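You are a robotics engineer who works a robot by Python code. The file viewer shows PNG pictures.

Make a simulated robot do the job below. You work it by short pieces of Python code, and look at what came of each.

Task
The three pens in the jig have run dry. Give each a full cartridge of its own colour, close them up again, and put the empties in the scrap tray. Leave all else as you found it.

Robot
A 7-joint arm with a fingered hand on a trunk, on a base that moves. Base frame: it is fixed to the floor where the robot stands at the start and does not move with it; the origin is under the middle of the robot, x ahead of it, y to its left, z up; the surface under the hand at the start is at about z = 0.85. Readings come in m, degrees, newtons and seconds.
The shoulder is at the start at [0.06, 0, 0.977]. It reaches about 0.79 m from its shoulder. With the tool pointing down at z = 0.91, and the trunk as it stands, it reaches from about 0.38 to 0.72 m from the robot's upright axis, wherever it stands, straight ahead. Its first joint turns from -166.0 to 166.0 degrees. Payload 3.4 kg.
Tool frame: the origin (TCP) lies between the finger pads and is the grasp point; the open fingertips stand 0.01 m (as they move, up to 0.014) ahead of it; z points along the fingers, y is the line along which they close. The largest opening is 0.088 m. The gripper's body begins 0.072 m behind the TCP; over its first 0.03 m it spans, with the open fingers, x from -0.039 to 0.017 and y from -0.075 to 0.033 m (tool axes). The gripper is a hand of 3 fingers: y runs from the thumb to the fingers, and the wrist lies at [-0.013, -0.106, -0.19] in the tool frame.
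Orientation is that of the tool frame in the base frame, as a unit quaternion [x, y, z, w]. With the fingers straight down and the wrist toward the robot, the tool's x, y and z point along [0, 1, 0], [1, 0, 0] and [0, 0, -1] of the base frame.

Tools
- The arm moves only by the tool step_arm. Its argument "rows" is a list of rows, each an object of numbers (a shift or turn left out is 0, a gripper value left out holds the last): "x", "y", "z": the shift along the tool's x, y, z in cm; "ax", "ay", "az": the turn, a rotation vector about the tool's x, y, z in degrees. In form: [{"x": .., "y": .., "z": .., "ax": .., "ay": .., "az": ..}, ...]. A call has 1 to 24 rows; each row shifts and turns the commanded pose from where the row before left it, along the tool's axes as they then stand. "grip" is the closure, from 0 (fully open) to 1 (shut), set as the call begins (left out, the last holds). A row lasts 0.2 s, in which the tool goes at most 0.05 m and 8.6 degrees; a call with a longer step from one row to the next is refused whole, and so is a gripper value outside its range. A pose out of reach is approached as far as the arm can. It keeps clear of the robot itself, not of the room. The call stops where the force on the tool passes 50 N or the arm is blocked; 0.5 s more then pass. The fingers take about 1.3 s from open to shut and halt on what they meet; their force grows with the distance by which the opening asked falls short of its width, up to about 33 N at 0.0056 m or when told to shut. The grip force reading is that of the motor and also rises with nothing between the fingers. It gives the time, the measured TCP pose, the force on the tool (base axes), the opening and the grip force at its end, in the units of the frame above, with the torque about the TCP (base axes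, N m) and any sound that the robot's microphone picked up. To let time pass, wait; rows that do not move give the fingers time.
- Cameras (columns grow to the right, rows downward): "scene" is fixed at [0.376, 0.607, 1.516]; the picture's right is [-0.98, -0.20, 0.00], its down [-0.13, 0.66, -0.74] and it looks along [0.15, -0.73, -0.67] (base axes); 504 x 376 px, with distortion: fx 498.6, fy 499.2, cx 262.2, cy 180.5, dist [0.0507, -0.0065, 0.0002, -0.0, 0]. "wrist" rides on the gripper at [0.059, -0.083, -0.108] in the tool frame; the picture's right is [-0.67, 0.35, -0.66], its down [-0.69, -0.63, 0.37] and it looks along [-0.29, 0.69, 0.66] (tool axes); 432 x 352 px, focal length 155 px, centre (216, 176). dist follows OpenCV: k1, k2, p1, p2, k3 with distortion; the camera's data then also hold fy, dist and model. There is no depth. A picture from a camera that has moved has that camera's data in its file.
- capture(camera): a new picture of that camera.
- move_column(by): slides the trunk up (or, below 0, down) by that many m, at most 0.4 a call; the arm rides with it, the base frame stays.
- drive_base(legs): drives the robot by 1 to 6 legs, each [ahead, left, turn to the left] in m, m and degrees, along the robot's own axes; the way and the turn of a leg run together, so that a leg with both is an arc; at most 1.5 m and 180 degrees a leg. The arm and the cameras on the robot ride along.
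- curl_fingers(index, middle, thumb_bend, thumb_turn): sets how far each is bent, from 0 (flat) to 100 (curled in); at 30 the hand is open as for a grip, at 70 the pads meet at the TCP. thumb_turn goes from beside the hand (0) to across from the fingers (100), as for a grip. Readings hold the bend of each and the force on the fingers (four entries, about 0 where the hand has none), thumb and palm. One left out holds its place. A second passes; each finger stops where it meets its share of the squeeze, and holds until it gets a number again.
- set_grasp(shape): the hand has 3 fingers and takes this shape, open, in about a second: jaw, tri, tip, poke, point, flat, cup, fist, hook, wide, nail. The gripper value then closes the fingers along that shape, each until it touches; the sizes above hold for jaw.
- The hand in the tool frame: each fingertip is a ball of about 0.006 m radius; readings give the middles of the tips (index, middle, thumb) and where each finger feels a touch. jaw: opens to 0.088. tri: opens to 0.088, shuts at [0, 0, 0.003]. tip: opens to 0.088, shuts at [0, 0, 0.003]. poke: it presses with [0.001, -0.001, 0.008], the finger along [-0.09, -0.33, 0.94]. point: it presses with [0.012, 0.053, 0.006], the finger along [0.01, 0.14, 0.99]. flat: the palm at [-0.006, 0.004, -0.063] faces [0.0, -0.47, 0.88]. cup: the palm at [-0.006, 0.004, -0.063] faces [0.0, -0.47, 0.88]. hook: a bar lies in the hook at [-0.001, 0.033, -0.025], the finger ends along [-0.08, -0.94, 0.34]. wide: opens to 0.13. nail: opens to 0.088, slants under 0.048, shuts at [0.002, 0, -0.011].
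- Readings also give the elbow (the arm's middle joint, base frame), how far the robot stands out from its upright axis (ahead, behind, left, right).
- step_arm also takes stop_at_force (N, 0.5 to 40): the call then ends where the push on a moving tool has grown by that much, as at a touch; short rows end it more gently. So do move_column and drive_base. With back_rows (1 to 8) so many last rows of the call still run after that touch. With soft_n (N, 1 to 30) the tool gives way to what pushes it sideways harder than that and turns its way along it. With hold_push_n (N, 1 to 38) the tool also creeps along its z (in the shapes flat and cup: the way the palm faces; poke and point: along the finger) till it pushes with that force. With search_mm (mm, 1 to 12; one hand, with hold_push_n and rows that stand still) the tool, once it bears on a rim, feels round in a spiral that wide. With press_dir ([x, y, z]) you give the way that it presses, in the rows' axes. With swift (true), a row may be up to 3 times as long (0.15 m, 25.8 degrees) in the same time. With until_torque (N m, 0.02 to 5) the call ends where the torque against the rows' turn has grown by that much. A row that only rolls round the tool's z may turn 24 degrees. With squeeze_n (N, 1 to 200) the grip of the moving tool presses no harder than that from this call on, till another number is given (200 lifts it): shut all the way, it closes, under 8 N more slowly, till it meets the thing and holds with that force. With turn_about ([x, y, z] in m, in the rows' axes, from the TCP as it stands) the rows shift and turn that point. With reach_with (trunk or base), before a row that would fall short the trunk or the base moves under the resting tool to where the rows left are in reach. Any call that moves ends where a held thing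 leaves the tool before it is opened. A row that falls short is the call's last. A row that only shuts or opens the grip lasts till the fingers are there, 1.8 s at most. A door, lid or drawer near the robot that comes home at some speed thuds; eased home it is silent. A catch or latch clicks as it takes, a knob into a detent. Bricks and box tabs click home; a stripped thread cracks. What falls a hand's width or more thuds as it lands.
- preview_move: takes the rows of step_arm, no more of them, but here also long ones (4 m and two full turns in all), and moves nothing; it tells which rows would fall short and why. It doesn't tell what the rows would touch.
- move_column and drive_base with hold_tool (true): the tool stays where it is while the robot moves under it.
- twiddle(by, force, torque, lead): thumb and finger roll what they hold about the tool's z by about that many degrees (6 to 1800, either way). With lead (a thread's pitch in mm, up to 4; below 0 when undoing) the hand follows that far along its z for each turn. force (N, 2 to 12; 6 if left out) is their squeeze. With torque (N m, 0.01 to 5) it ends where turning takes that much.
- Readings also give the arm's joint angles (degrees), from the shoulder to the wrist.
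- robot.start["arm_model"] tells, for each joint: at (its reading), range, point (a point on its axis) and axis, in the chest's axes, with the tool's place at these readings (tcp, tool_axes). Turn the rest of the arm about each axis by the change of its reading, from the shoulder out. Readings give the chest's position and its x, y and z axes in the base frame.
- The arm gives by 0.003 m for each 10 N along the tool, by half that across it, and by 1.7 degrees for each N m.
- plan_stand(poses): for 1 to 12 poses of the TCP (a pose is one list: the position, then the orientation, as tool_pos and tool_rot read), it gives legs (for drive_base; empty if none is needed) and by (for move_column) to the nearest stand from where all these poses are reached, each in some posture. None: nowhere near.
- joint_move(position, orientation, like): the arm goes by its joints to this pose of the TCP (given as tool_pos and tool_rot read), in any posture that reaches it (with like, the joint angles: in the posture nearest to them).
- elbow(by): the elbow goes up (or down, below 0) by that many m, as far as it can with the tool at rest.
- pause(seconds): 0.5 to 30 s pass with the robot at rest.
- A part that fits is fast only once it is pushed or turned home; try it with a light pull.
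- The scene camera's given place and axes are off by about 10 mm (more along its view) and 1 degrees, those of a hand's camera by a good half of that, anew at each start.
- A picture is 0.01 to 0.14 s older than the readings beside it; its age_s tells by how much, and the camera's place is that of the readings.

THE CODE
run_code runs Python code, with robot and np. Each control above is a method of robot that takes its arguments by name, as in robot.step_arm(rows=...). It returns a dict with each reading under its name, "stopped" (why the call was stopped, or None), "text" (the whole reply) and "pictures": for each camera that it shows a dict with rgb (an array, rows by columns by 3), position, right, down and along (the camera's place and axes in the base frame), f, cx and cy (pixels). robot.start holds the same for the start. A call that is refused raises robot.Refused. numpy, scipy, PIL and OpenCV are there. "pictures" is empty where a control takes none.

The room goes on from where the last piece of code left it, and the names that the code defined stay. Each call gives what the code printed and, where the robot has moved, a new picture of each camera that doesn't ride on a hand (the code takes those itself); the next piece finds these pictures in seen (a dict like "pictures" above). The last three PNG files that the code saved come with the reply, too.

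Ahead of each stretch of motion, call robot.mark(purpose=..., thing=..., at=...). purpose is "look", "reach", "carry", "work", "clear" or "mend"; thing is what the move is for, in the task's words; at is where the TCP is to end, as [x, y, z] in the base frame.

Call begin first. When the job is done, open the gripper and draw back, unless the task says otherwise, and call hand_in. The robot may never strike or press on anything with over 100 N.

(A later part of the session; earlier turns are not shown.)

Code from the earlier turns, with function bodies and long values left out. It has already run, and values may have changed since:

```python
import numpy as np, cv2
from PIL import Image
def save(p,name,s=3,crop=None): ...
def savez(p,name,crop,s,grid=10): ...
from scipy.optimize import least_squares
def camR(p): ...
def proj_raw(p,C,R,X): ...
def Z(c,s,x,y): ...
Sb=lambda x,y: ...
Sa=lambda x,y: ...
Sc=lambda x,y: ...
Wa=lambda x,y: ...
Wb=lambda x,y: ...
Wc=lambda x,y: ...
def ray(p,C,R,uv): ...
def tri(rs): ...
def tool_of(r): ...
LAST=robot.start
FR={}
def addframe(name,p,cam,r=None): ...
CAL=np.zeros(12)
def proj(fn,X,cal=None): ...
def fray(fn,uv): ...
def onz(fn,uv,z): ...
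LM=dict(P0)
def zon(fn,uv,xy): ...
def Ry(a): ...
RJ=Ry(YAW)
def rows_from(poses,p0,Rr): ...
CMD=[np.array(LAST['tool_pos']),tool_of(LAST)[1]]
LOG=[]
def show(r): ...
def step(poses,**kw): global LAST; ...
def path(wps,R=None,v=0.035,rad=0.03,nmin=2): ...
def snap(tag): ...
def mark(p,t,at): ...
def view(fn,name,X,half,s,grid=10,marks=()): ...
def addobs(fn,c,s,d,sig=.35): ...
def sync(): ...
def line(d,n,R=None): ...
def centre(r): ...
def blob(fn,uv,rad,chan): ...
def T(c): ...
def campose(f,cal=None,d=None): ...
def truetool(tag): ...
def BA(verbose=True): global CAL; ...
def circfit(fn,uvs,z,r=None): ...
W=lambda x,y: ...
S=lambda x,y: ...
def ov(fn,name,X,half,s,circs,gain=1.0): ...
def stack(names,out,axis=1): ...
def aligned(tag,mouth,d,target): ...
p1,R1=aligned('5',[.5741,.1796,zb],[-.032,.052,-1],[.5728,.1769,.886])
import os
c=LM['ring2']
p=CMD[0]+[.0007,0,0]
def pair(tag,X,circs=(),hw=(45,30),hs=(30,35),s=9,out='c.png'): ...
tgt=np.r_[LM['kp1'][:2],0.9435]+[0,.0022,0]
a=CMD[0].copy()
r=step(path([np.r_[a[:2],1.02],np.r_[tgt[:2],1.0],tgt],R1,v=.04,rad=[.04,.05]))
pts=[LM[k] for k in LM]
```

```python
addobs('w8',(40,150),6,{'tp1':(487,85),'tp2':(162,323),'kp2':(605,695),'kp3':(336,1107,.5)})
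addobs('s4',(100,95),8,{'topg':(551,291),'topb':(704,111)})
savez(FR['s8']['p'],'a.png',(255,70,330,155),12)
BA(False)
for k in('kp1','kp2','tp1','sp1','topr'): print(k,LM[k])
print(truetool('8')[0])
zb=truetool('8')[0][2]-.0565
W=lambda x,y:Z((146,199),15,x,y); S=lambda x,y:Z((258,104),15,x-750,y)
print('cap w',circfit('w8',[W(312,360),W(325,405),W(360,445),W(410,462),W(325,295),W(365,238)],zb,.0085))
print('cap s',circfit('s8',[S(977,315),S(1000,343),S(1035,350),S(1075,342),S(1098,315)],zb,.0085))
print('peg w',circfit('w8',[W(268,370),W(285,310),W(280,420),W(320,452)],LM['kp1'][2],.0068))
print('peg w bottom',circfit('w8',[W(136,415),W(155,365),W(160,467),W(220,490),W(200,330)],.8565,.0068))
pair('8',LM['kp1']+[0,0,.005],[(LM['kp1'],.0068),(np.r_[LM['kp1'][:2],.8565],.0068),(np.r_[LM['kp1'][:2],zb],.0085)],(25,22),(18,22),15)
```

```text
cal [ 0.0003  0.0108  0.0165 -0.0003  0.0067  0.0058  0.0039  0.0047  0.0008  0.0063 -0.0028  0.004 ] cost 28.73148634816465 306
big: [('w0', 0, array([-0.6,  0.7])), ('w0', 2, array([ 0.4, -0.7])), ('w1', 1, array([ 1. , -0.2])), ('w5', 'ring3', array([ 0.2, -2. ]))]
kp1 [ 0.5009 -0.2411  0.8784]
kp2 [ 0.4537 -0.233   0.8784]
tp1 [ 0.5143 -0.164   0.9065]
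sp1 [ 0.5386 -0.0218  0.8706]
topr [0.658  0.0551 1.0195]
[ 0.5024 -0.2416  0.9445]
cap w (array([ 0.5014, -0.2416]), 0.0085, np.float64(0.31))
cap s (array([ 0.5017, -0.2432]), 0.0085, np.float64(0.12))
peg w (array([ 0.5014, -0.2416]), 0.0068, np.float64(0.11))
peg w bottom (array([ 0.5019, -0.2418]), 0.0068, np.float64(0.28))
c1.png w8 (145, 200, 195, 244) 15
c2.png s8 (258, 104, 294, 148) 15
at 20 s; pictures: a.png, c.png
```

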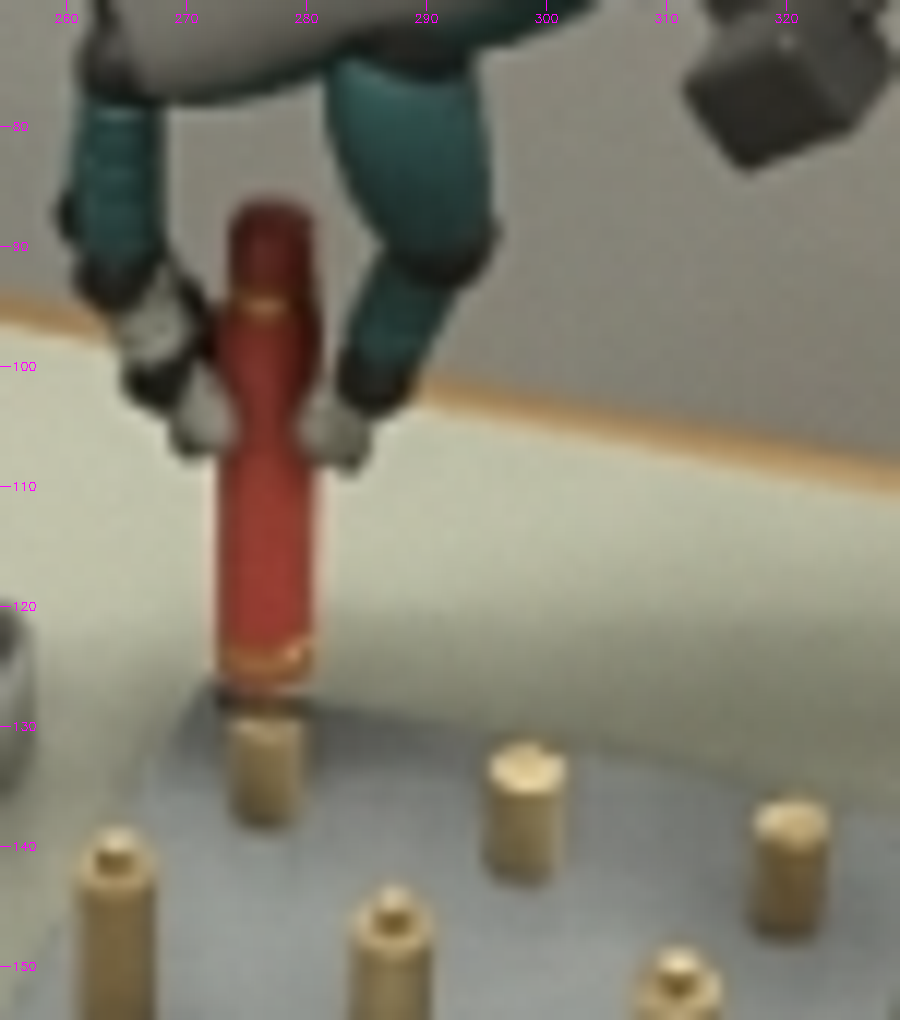

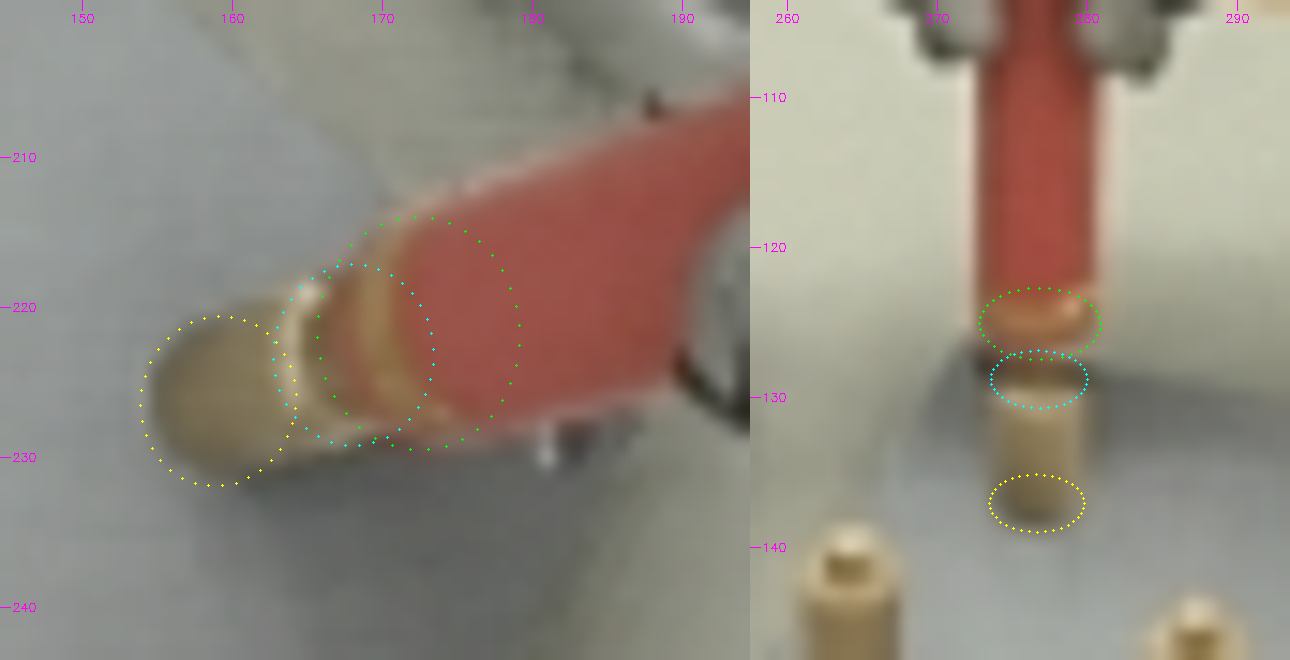

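```python
p=CMD[0]+[-.0002,.0002,0]
mark('carry','cap of the red pen',p-[0,0,.031])
r=step([(p-[0,0,.004*i],R1) for i in range(1,10)],stop_at_force=3.0)
snap('9'); pair('9',LM['kp1']+[0,0,.02],[(np.r_[LM['kp1'][:2],.8565],.0085)],(45,30),(22,30),11); print(r['fingertips'],r.get('touch'))
```

```text
t 22.2 pos [ 0.502  -0.2394  0.9119] cmd [ 0.502  -0.2394  0.9119] rot [-3.2 -1.8  0. ] F [0.4, 0.7, 1.5] M [0.0, -0.03, 0.0] gap 0.0091 gf 16.1 ff [8.5, 11.7, 0.0, 0.0, 15.6, 0.0] stopped stopped in row 9: the force on the tool changed by as much as was asked; the commanded pose now lies on the row's line, as far along as the tool got {}
c1.png w9 (151, 183, 241, 243) 11
c2.png s9 (254, 91, 298, 151) 11
[[0.0056, 0.0077, 0.0032], [-0.0088, 0.0098, 0.0042], [0.0002, -0.013, 0.0021]] [[0.0037, 0.0063, 0.0032], [-0.0065, 0.0069, 0.0045], [-0.0015, -0.0097, 0.0018]]
at 22 s; pictures: scene, c.png
```

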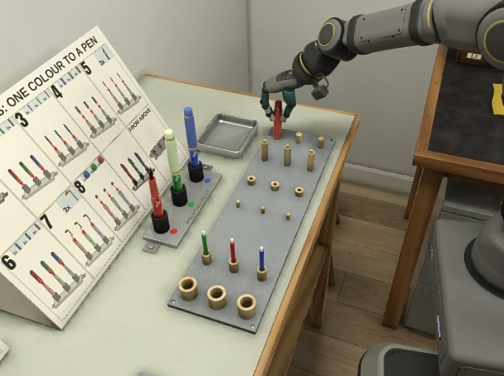

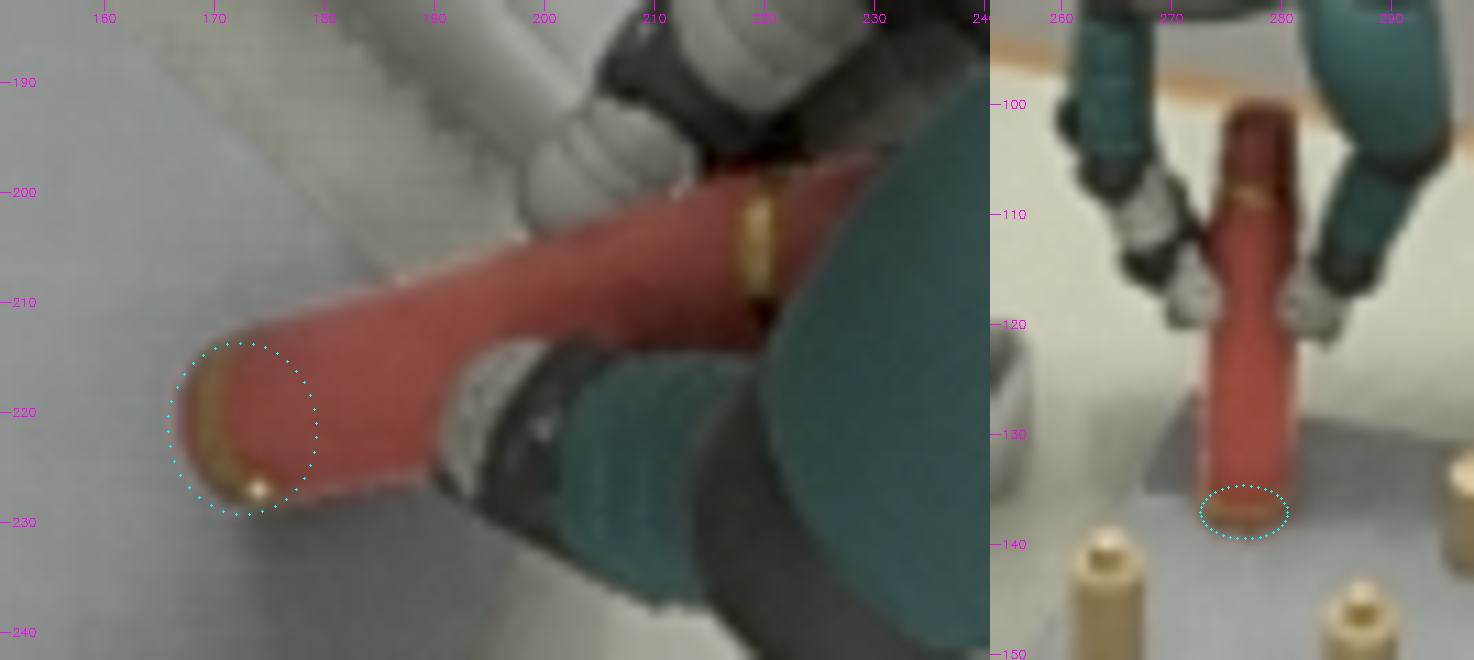

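```python
def step(poses,blend=0.3,quiet=False,**kw):
    global LAST
    rows=rows_from(poses,*CMD); p0=CMD[0].copy()
    r=robot.step_arm(rows=rows,**kw); LAST=r; LOG.append(r); m=np.array(r['tool_pos'])
    if any(k in kw for k in('hold_push_n','soft_n')): CMD[0],CMD[1]=m,poses[-1][1]
    elif r['stopped']:
        P=np.array([p0]+[p for p,_ in poses]); best=None
        for i in range(len(P)-1):
            d=P[i+1]-P[i]; t=np.clip((m-P[i])@d/max(d@d,1e-12),0,1); q=P[i]+t*d; e=np.linalg.norm(m-q)
            if best is None or e<best[0]: best=(e,q,i)
        CMD[0],CMD[1]=best[1],poses[best[2]][1]
    else:
        CMD[0],CMD[1]=np.array(poses[-1][0],float),poses[-1][1]
        if np.linalg.norm(r['wrist_force'])<2: CMD[0]=CMD[0]+blend*(m-CMD[0])
    if not quiet: show(r)
    return r
def grip(g,**kw): return step([(CMD[0],CMD[1])],grip=g,blend=0,**kw)
CAPPOSE=(CMD[0].copy(),R1); CMD[1]=R1; CMD[0]=np.array([.5018,-.2398,.9119])
mark('clear','cap of the red pen',CMD[0]+[0,0,.06])
grip(.62)
PEN={'r':np.array([.658,.0568]),}
tgt=np.r_[PEN['r'],0.963]
mark('reach','grip section of the red pen',tgt)
a=CMD[0].copy()
r=step(path([np.r_[a[:2],1.02],[.57,-.05,1.05],np.r_[tgt[:2],1.05],np.r_[tgt[:2],1.0]],RJ,v=.045,rad=[.06,.08,.025]))
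snap('10'); ax=LM['topr'][:2]
pair('10',np.r_[ax,.97],[(np.r_[ax,.978],.0055),(np.r_[ax,.937],.007)],(40,28),(25,35),11)
```

```text
t 23.6 pos [ 0.5018 -0.2397  0.9117] cmd [ 0.5018 -0.2398  0.9119] rot [-3.2 -1.8  0. ] F [-0.8, 0.4, 0.3] M [-0.04, 0.0, -0.02] gap 0.0342 gf 0.1 ff [0.1, 0.0, 0.0, 0.1, 0.0, 0.0] stopped None {}
t 27.2 pos [0.6573 0.0557 0.999 ] cmd [0.6578 0.0565 0.9997] rot [-0.2  0.   0.1] F [0.5, -0.1, 0.7] M [0.01, 0.03, 0.03] gap 0.0345 gf 0.0 ff [0.0, 0.0, 0.0, 0.0, 0.0, 0.1] stopped None {}
c1.png w10 (150, 187, 230, 243) 11
c2.png s10 (126, 145, 176, 215) 11
at 27 s; pictures: scene, c.png
```

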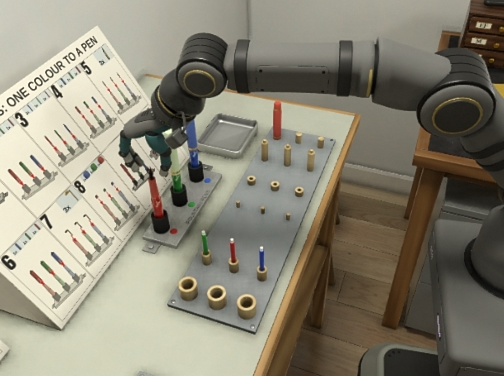

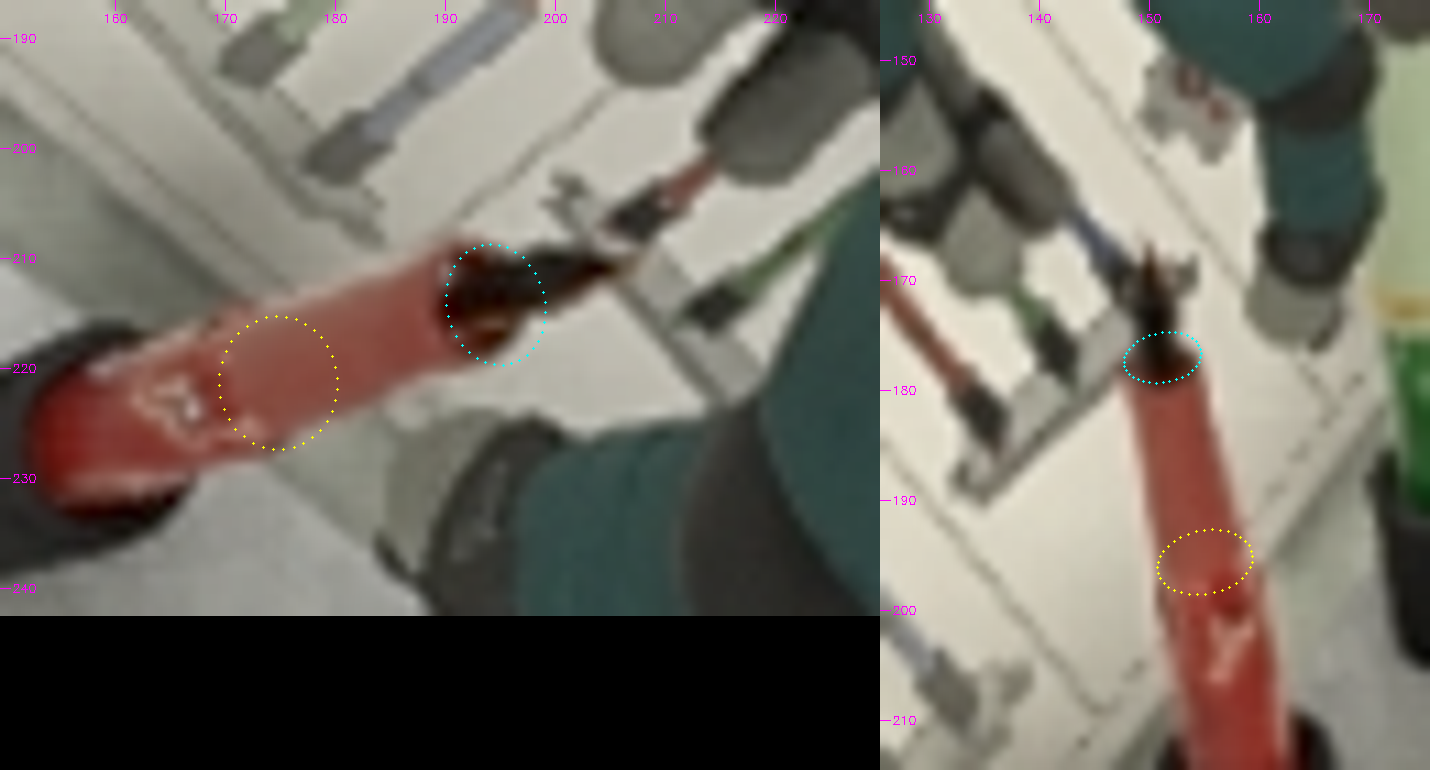

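```python
tgt=np.r_[PEN['r'],0.963]
r=step(path([tgt],RJ,v=.02))
r=grip(1.0,squeeze_n=20); print(r.get('mean force'),r['fingertips'],r.get('touch'))
snap('11')
mark('work','grip section of the red pen',CMD[0]+[0,0,.012])
r=step(line([0,0,.012],4),stop_at_force=14); print(r['fingertips'],r.get('touch'))
snap('12')
pair('11',np.r_[ax,.95],[],(40,28),(25,35),11,'a.png');pair('12',np.r_[ax,.95],[],(40,28),(25,35),11,'b.png')
```

```text
t 28.3 pos [0.657  0.0565 0.9632] cmd [0.6577 0.0567 0.9631] rot [-0.1  0.2  0.1] F [0.7, -0.2, 0.1] M [-0.01, 0.02, -0.01] gap 0.0345 gf 0.1 ff [0.1, 0.1, 0.1, 0.0, 0.0, 0.0] stopped None {}
t 30.3 pos [0.6573 0.0566 0.9628] cmd [0.6577 0.0567 0.9631] rot [-0.2  0.   0.1] F [-0.2, 1.1, 0.3] M [0.0, -0.03, -0.03] gap 0.0055 gf 15.5 ff [8.7, 6.4, 0.1, 0.0, 11.2, 0.1] stopped None {}
[0.24, 0.21, 0.25] [[0.0056, 0.0065, 0.0034], [-0.009, 0.0082, 0.0031], [0.0012, -0.0071, 0.0016]] [[0.0027, 0.0046, 0.0028], [-0.0059, 0.0061, 0.0052], [-0.0003, -0.004, 0.0023]]
t 31.8 pos [0.6596 0.0595 0.9717] cmd [0.6577 0.0567 0.9751] rot [-0.1  0.2  0.3] F [4.3, 5.2, -7.2] M [0.04, 0.02, 0.03] gap 0.0016 gf 19.5 ff [0.1, 6.0, 0.0, 0.0, 0.0, 0.0] stopped None {}
[[0.0038, 0.0041, 0.0031], [-0.0081, 0.0077, 0.0045], [0.0046, 0.0009, -0.0011]] [None, [-0.0075, 0.0055, 0.0046], None]
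c1.png w11 (158, 182, 238, 238) 11
c2.png s11 (128, 154, 178, 224) 11
c1.png w12 (155, 190, 235, 246) 11
c2.png s12 (128, 154, 178, 224) 11
at 32 s; pictures: scene, a.png, b.png
```

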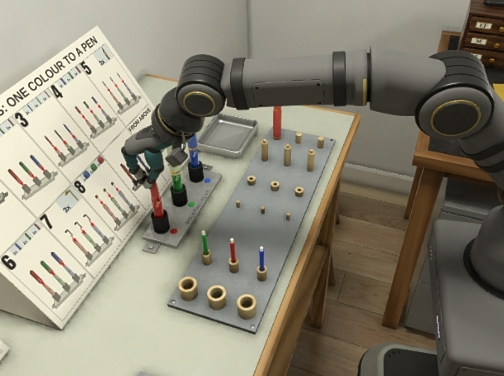

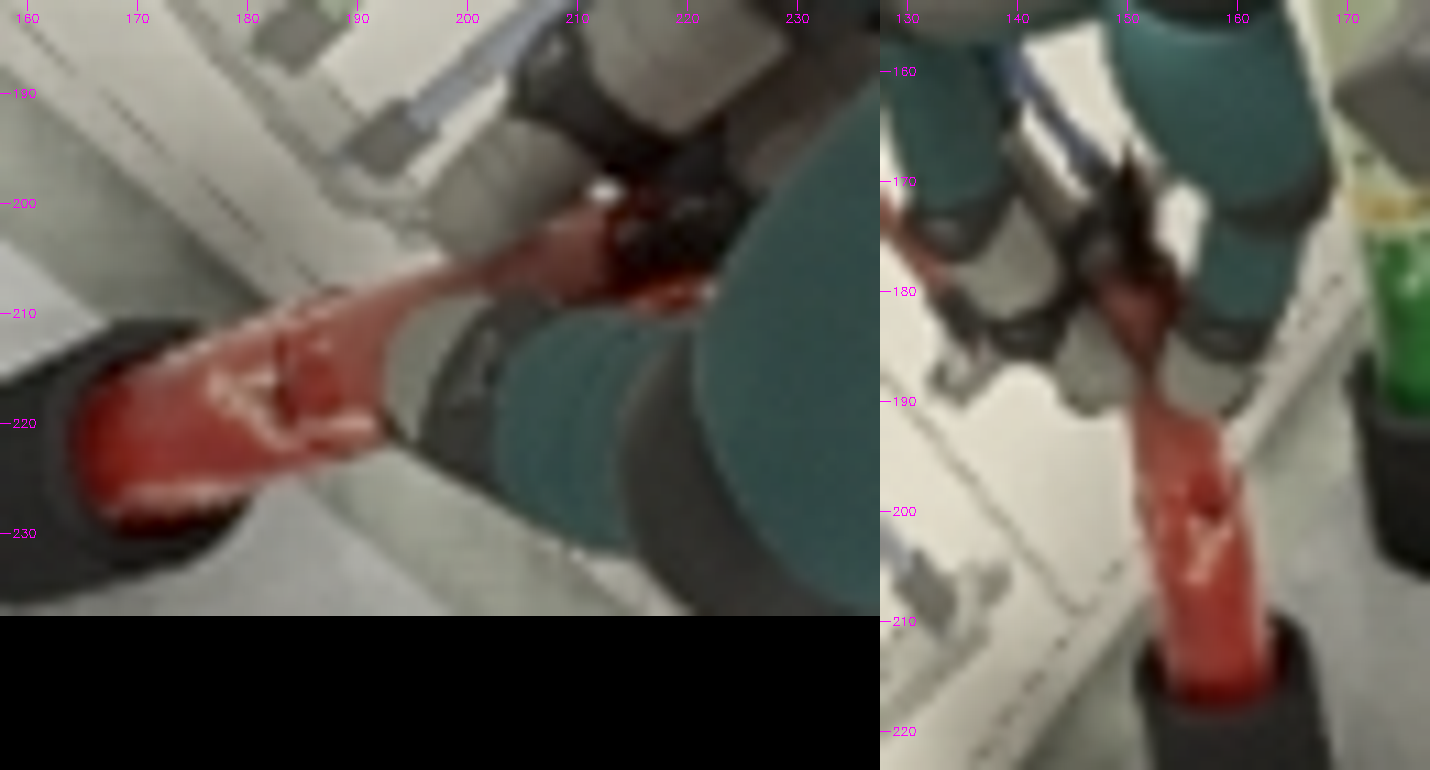

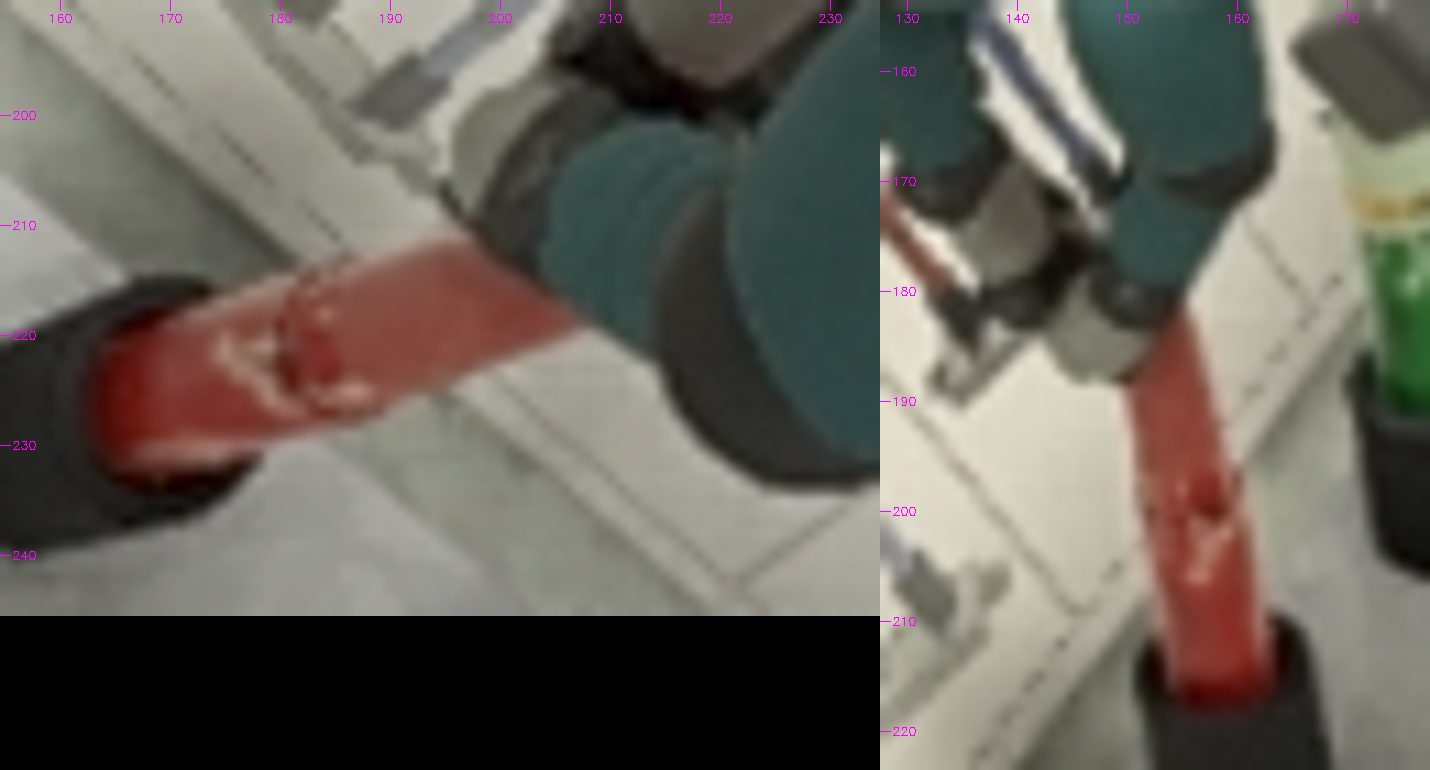

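```python
mark('mend','grip section of the red pen',CMD[0])
r=grip(.62); snap('13')
def zoom(fn,X,h,s,name,gain=1.3):
    uv=proj(fn,X)[0]; c=(int(uv[0]-h),int(uv[1]-h),int(uv[0]+h),int(uv[1]+h))
    im=Image.fromarray(np.clip(255*(FR[fn]['p']['rgb']/255.)**(1/gain),0,255).astype(np.uint8)).crop(c).resize((2*h*s,2*h*s),Image.LANCZOS); im.save(name)
def unwrap(fn,xy,r,z0,z1,a0=20,a1=250,ppm=16,ch=None):
    ang=np.radians(np.arange(a0,a1,180/np.pi/(r*1000*ppm))); zz=np.arange(z1,z0,-.001/ppm)
    A,ZZ=np.meshgrid(ang,zz); X=np.c_[xy[0]+r*np.cos(A).ravel(),xy[1]+r*np.sin(A).ravel(),ZZ.ravel()]
    uv=proj(fn,X).reshape(*A.shape,2).astype(np.float32)
    im=cv2.remap(FR[fn]['p']['rgb'],uv[...,0],uv[...,1],cv2.INTER_LANCZOS4)
    if ch is not None:
        g=im.astype(float)@np.array([.3,.59,.11]); g=np.clip((g-np.percentile(g,1))/(np.percentile(g,97)-np.percentile(g,1)),0,1)*255; im=np.repeat(g[...,None],3,2).astype(np.uint8)
    C=campose(FR[fn])[0]; vis=((C[0]-X[:,0])*np.cos(A).ravel()+(C[1]-X[:,1])*np.sin(A).ravel()>0).reshape(A.shape); im=np.ascontiguousarray(im*vis[...,None])
    for a in range(int(a0/30+1)*30,int(a1),30): x=int(np.radians(a-a0)*r*1000*ppm); cv2.putText(im,str(a),(x-10,12),0,.4,(0,255,255),1); cv2.line(im,(x,14),(x,22),(0,255,255),1)
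    for z in np.arange(np.ceil(z0*200)/200,z1,.005): cv2.putText(im,'%.3f'%z,(0,int((z1-z)*1000*ppm)+4),0,.4,(0,255,255),1)
    return im
def locate(tag,names=('dotr','dotg','dotb'),rad=7):
    fn='w'+tag; f=FR[fn]; f['d']=np.zeros(6); uv=[blob(fn,proj(fn,LM[n])[0],rad,'rgb'.index(n[3])) for n in names]
    X=np.array([LM[n] for n in names])
    s=least_squares(lambda d:np.r_[((proj_raw(f['p'],*campose(f,CAL,d),X)-uv)/.25).ravel(),d[:3]/.0009,d[3:]/.0015],np.zeros(6),x_scale=.001,loss='soft_l1'); f['d']=s.x
    print(tag,'d',np.round(s.x*1000,1),'cost',round(s.cost,1),truetool(tag)[0])
for t in('10','11','12','13'): locate(t)
Image.fromarray(np.concatenate([unwrap(f,ax,.0076,.905,.95,50,240) for f in('w11','w12','w13')],1)).save('a.png')
Image.fromarray(np.concatenate([unwrap(f,ax,.0076,.905,.95,30,240,ch=1) for f in('w12','w13','s13')],1)).save('b.png')
zoom('w13',np.r_[ax,.93],22,16,'c1.png');zoom('s13',np.r_[ax,.93],16,22,'c2.png'); stack(['c1.png','c2.png'],'c.png'); os.remove('c1.png'); os.remove('c2.png')
```

```text
t 33.8 pos [0.6575 0.0588 0.9713] cmd [0.6577 0.0567 0.9751] rot [-0.1  0.2  0. ] F [-0.3, 0.7, -0.1] M [-0.02, 0.0, 0.03] gap 0.0335 gf 0.0 ff [0.0, 0.1, 0.1, 0.0, 0.0, 0.0] stopped None {}
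10 d [ 0.  -0.9 -0.1 -0.1 -0.  -0.1] cost 0.7 [0.6573 0.0548 0.9989]
11 d [ 1.2  0.4 -0.2  0.1 -0.2  0.4] cost 1.0 [0.6585 0.057  0.9626]
12 d [-0.9 -0.8 -0.3  0.   0.1 -0.3] cost 1.2 [0.6587 0.0587 0.9714]
13 d [-0.2 -0.3 -0.6  0.2 -0.  -0.1] cost 0.8 [0.6573 0.0585 0.9707]
at 34 s; pictures: scene, a.png, b.png, c.png
```

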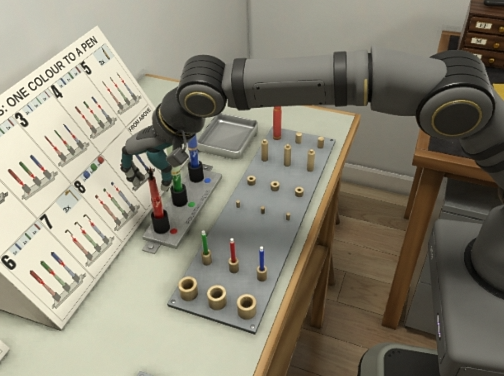

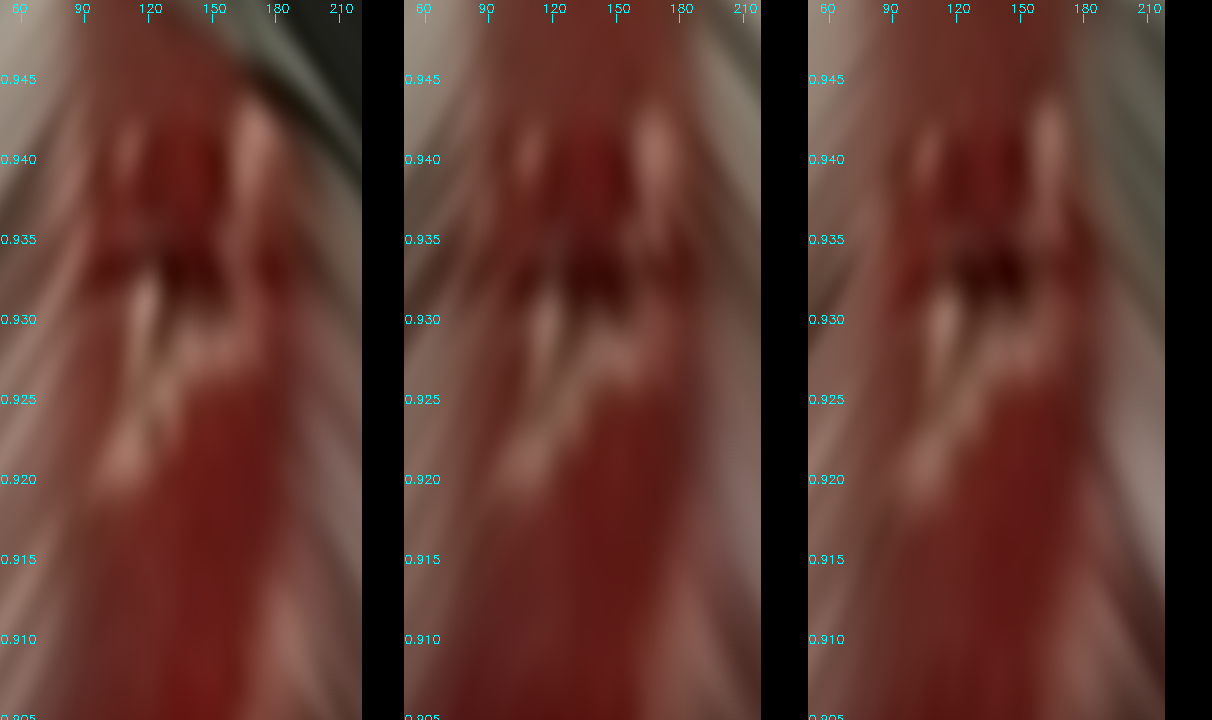

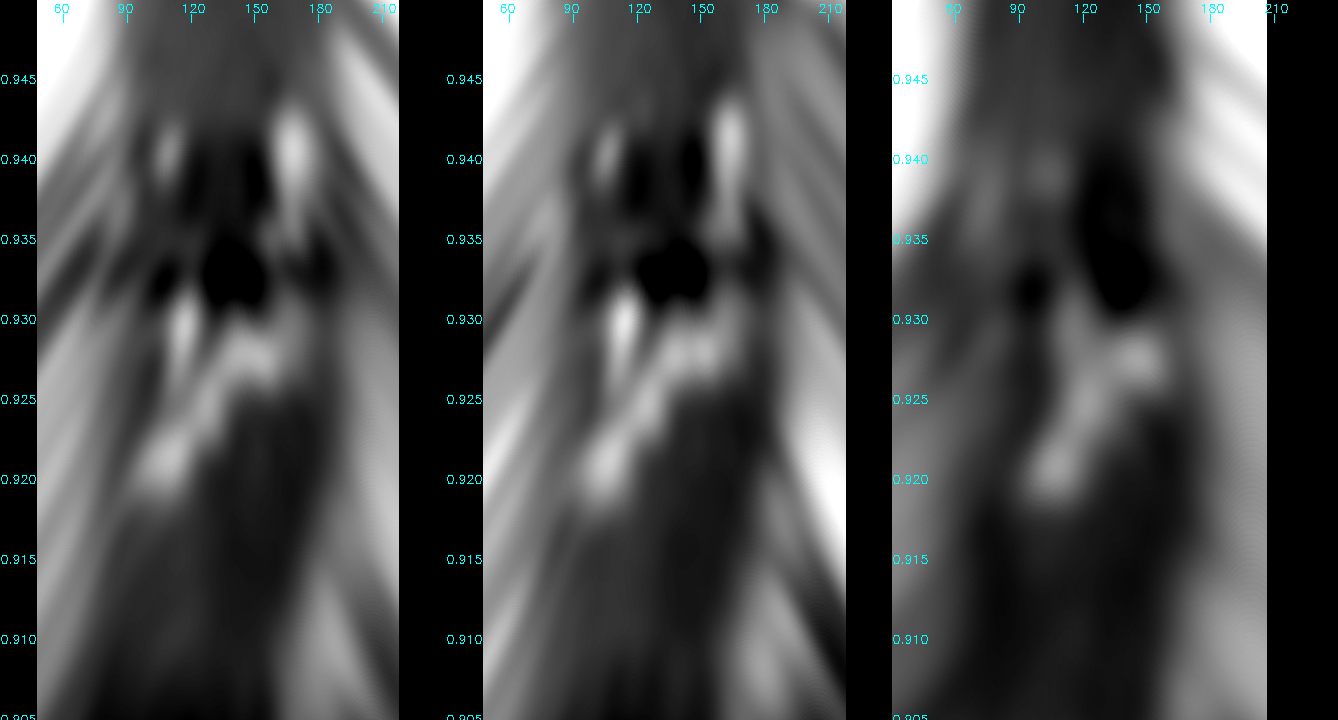

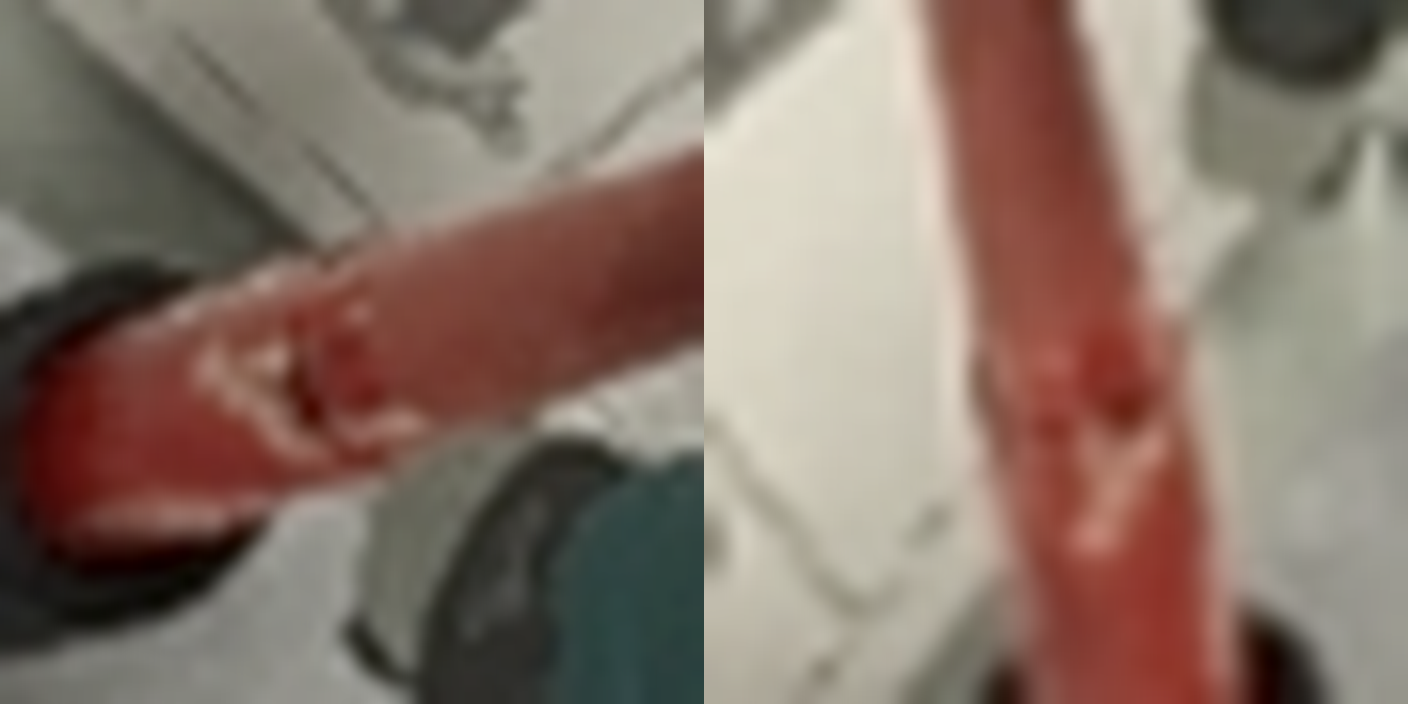

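```python
def az(fn,xy): C=campose(FR[fn])[0]; d=C-np.r_[xy,.925]; return round(np.degrees(np.arctan2(d[1],d[0]))%360),round(np.degrees(np.arctan2(d[2],np.hypot(*d[:2]))))
L_=[('w0','topr'),('w1','topr'),('w4','topr'),('w13','topg'),('w13','topb'),('s0','topb')]
print([az(f,LM[n][:2]) for f,n in L_])
Image.fromarray(np.concatenate([unwrap(f,LM[n][:2],.0076,.905,.95,30,240,ppm=9) for f,n in L_],1)).save('a.png')
zoom('w13',np.r_[LM['topg'][:2],.925],22,16,'c1.png',1.5);zoom('w13',np.r_[LM['topb'][:2],.925],22,16,'c2.png',1.5); stack(['c1.png','c2.png'],'c.png'); os.remove('c1.png'); os.remove('c2.png')
save(FR['w13']['p'],'w.png',3)
```

```text
[(169, 43), (134, 66), (135, 70), (111, 46), (101, 36), (111, 38)]
at 34 s; pictures: a.png, c.png, w.png
```

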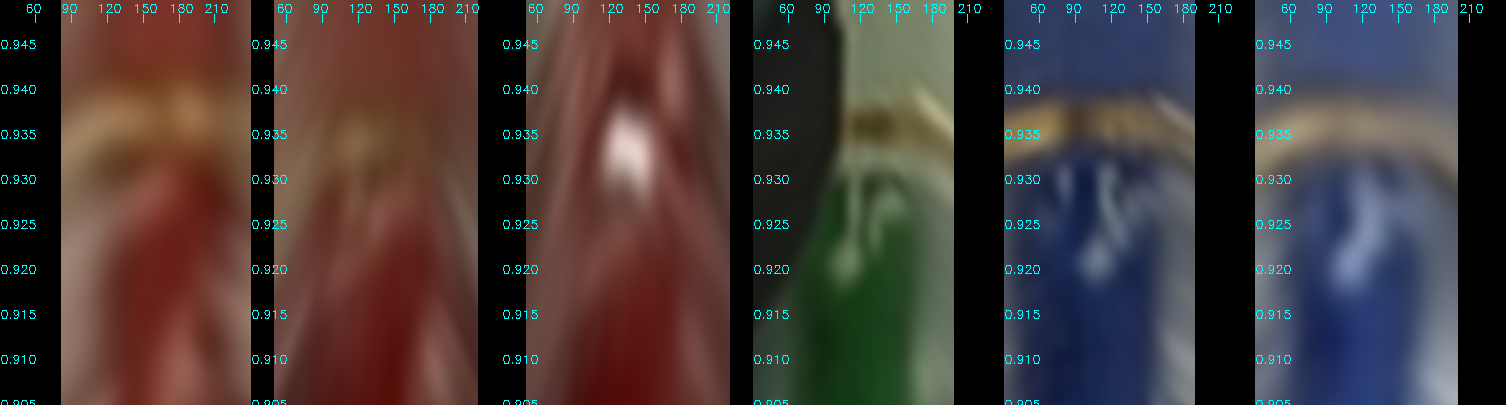

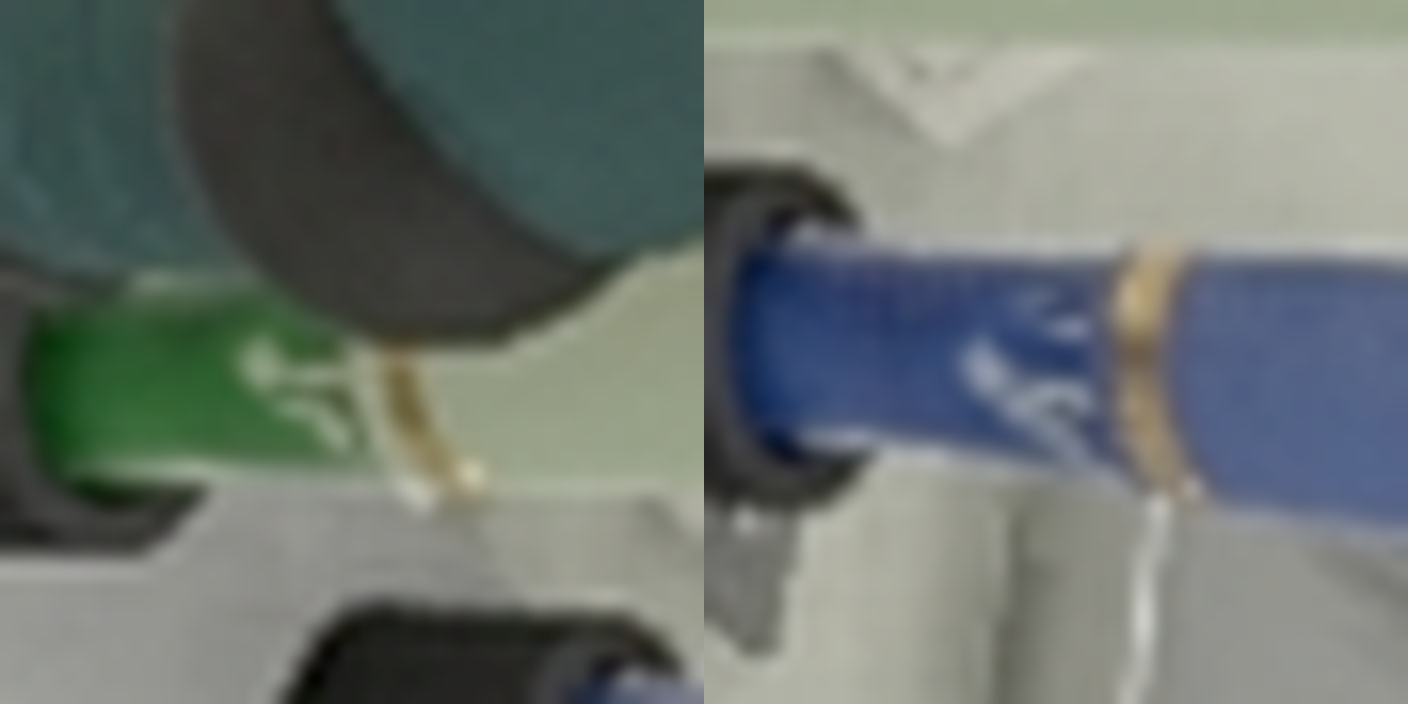

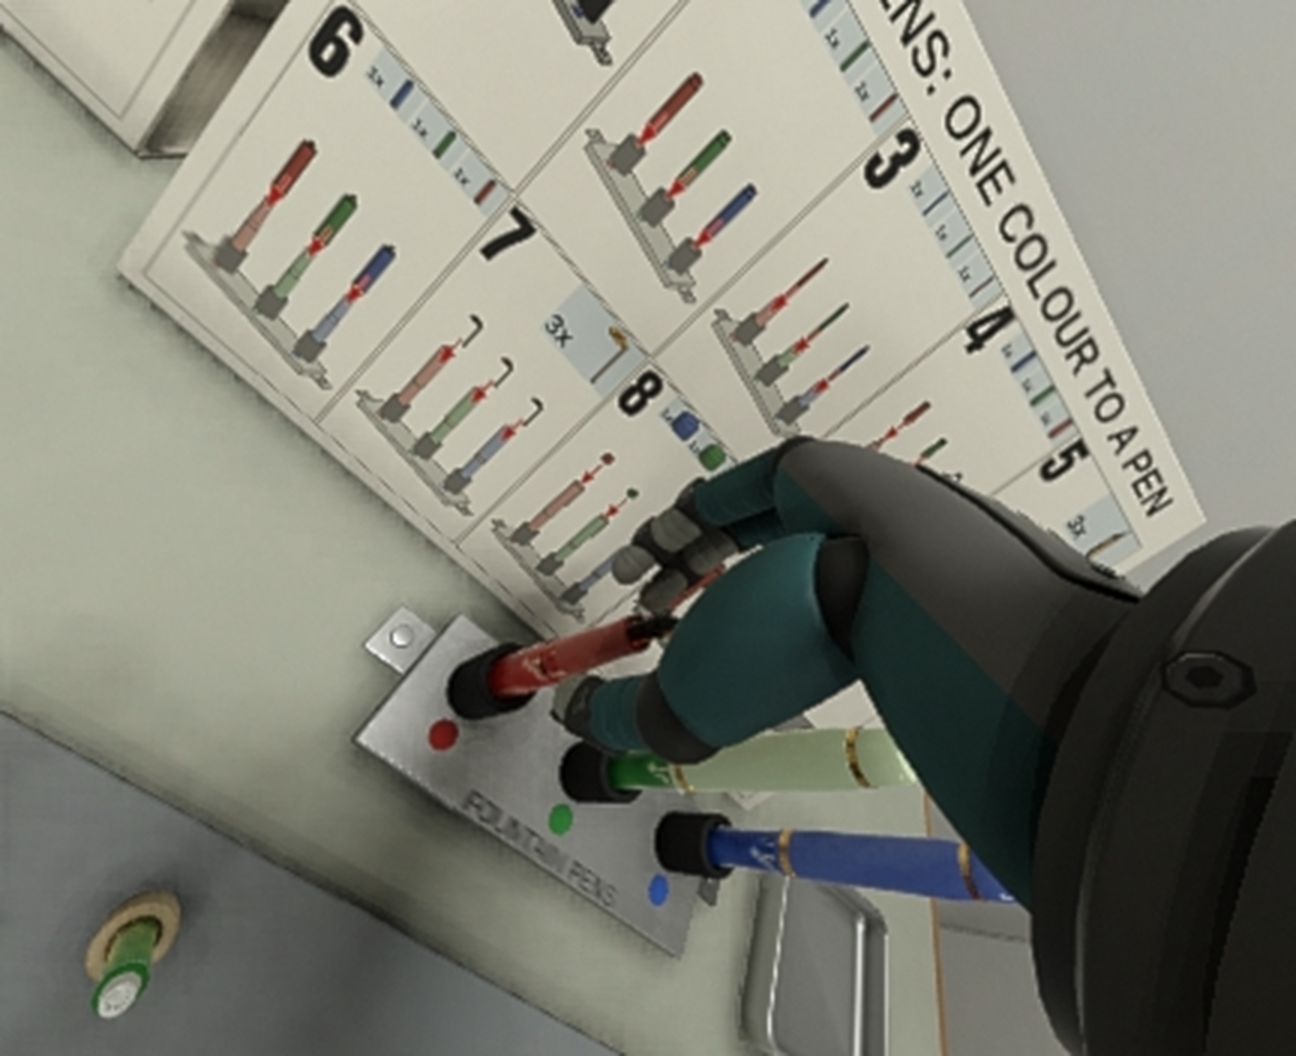

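```python
CMD[0]=np.array([.6574,.0586,.9710])
tgt=np.r_[LM['topr'][:2]+[.0003,0.0],0.960]
mark('mend','grip section of the red pen',tgt)
r=step(path([tgt],RJ,v=.02,nmin=3))
r=grip(1.0,squeeze_n=30); print(r.get('mean force'),r['fingertips'],r.get('touch'),r['bend'])
mark('work','grip section of the red pen',CMD[0]+[0,0,.006])
r=step(line([0,0,.005],3),stop_at_force=22,blend=0); print(r['fingertips'],r.get('touch'),r['bend'])
snap('14'); locate('14')
pair('14',np.r_[ax,.95],[],(40,28),(25,35),11,'a.png')
```

```text
t 34.9 pos [0.6593 0.0545 0.9639] cmd [0.6586 0.0549 0.9612] rot [-0.1  0.2  0. ] F [-0.1, -0.1, 0.7] M [-0.01, 0.0, 0.0] gap 0.0335 gf 0.0 ff [0.0, 0.0, 0.0, 0.1, 0.1, 0.0] stopped None {}
t 36.8 pos [0.6591 0.0541 0.9638] cmd [0.6586 0.0549 0.9612] rot [-0.1  0.1  0. ] F [-0.9, -0.9, 0.4] M [-0.03, -0.04, -0.01] gap 0.0018 gf 20.9 ff [18.6, 10.1, 0.1, 0.0, 19.8, 0.1] stopped None {}
[-0.35, 0.26, 0.15] [[0.0052, 0.0071, 0.0043], [-0.0086, 0.0035, 0.0022], [0.0, -0.0103, 0.0018]] [[0.0037, 0.005, 0.0042], [-0.0042, 0.0013, 0.0072], [-0.0005, -0.0062, 0.0015]] [67.0, 71.0, 67.0, 100.0]
t 37.8 pos [0.6588 0.0539 0.9654] cmd [0.6586 0.0549 0.9662] rot [-0.1  0.2  0.3] F [-3.4, 2.4, -6.7] M [-0.03, -0.04, 0.07] gap 0.0001 gf 29.7 ff [22.8, 11.3, 0.1, 0.0, 25.9, 0.1] stopped None {}
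[[0.0064, 0.0066, 0.0041], [-0.0097, 0.0034, 0.002], [-0.0014, -0.0081, 0.0017]] [[0.0042, 0.0041, 0.004], [-0.0068, 0.0008, 0.0073], [-0.001, -0.0047, 0.0024]] [69.0, 71.0, 68.0, 100.0]
14 d [-0.3  0.   0.3 -0.2  0.1 -0. ] cost 0.2 [0.6585 0.0539 0.9657]
c1.png w14 (156, 184, 236, 240) 11
c2.png s14 (128, 154, 178, 224) 11
at 38 s; pictures: scene, a.png
```

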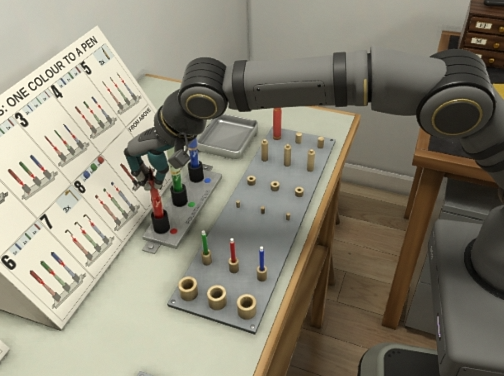

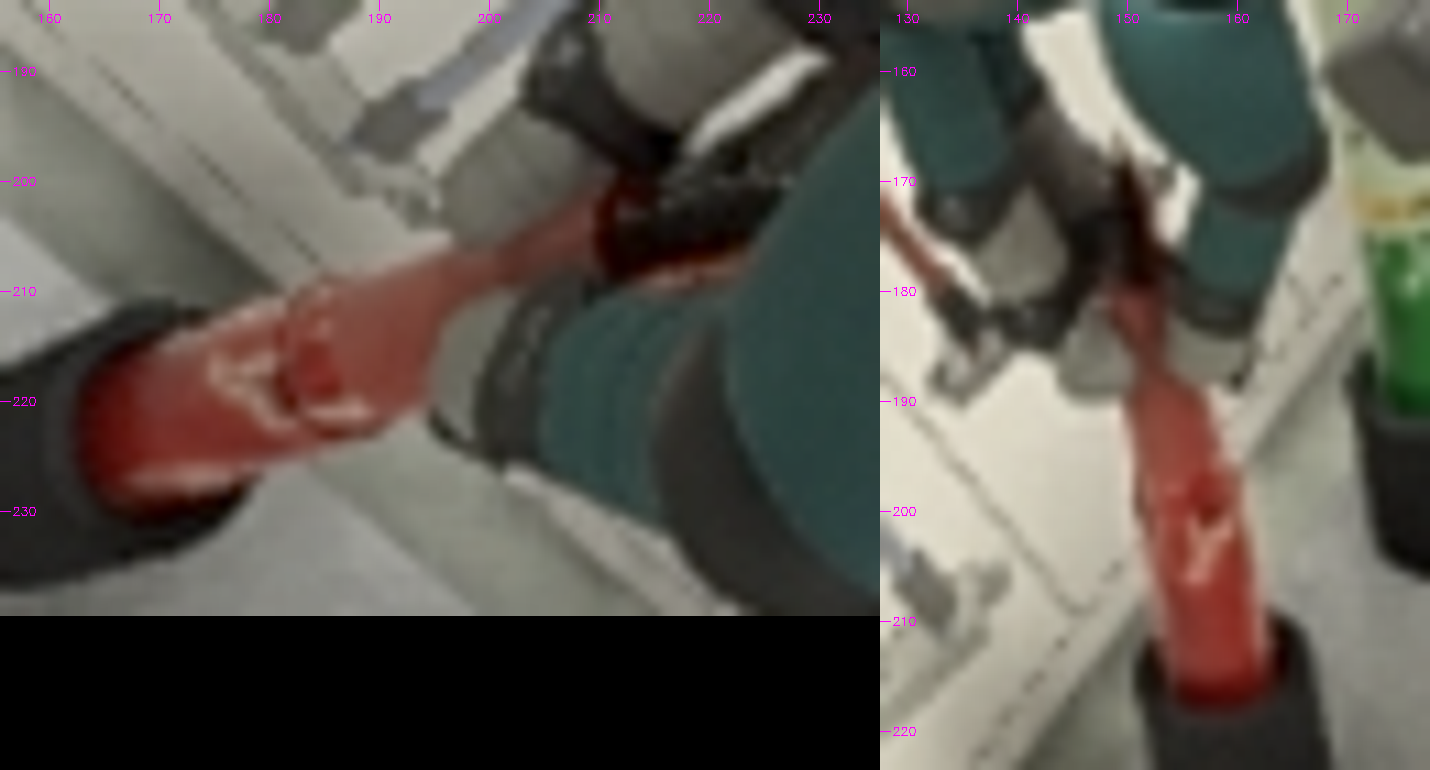

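```python
CMD[0]=np.array([.6586,.0535,.9690])
mark('work','grip section of the red pen',CMD[0]+[0,0,.007])
r=step(line([0,0,.007],4),stop_at_force=14,blend=0); print(r['fingertips'],r.get('touch'),r['bend'])
snap('15'); locate('15')
pair('15',np.r_[ax,.95],[],(40,28),(25,35),11,'a.png')
```

```text
t 39.1 pos [0.6581 0.0555 0.9662] cmd [0.6586 0.0535 0.976 ] rot [-0.2  0.6  0.1] F [-4.0, 1.9, -15.1] M [-0.03, -0.04, 0.04] gap 0.0001 gf 29.9 ff [24.8, 15.9, 0.0, 0.0, 22.8, 0.0] stopped None {}
[[0.0064, 0.0066, 0.0041], [-0.01, 0.0032, 0.003], [0.0012, -0.0079, 0.0012]] [[0.0038, 0.0057, 0.0045], [-0.0069, 0.0014, 0.0077], [-0.0009, -0.0047, 0.0017]] [68.0, 71.0, 68.0, 100.0]
15 d [-0.2  0.8 -0.7  0.3  0.   0. ] cost 0.8 [0.6579 0.0563 0.9655]
c1.png w15 (155, 184, 235, 240) 11
c2.png s15 (128, 154, 178, 224) 11
at 39 s; pictures: scene, a.png
```

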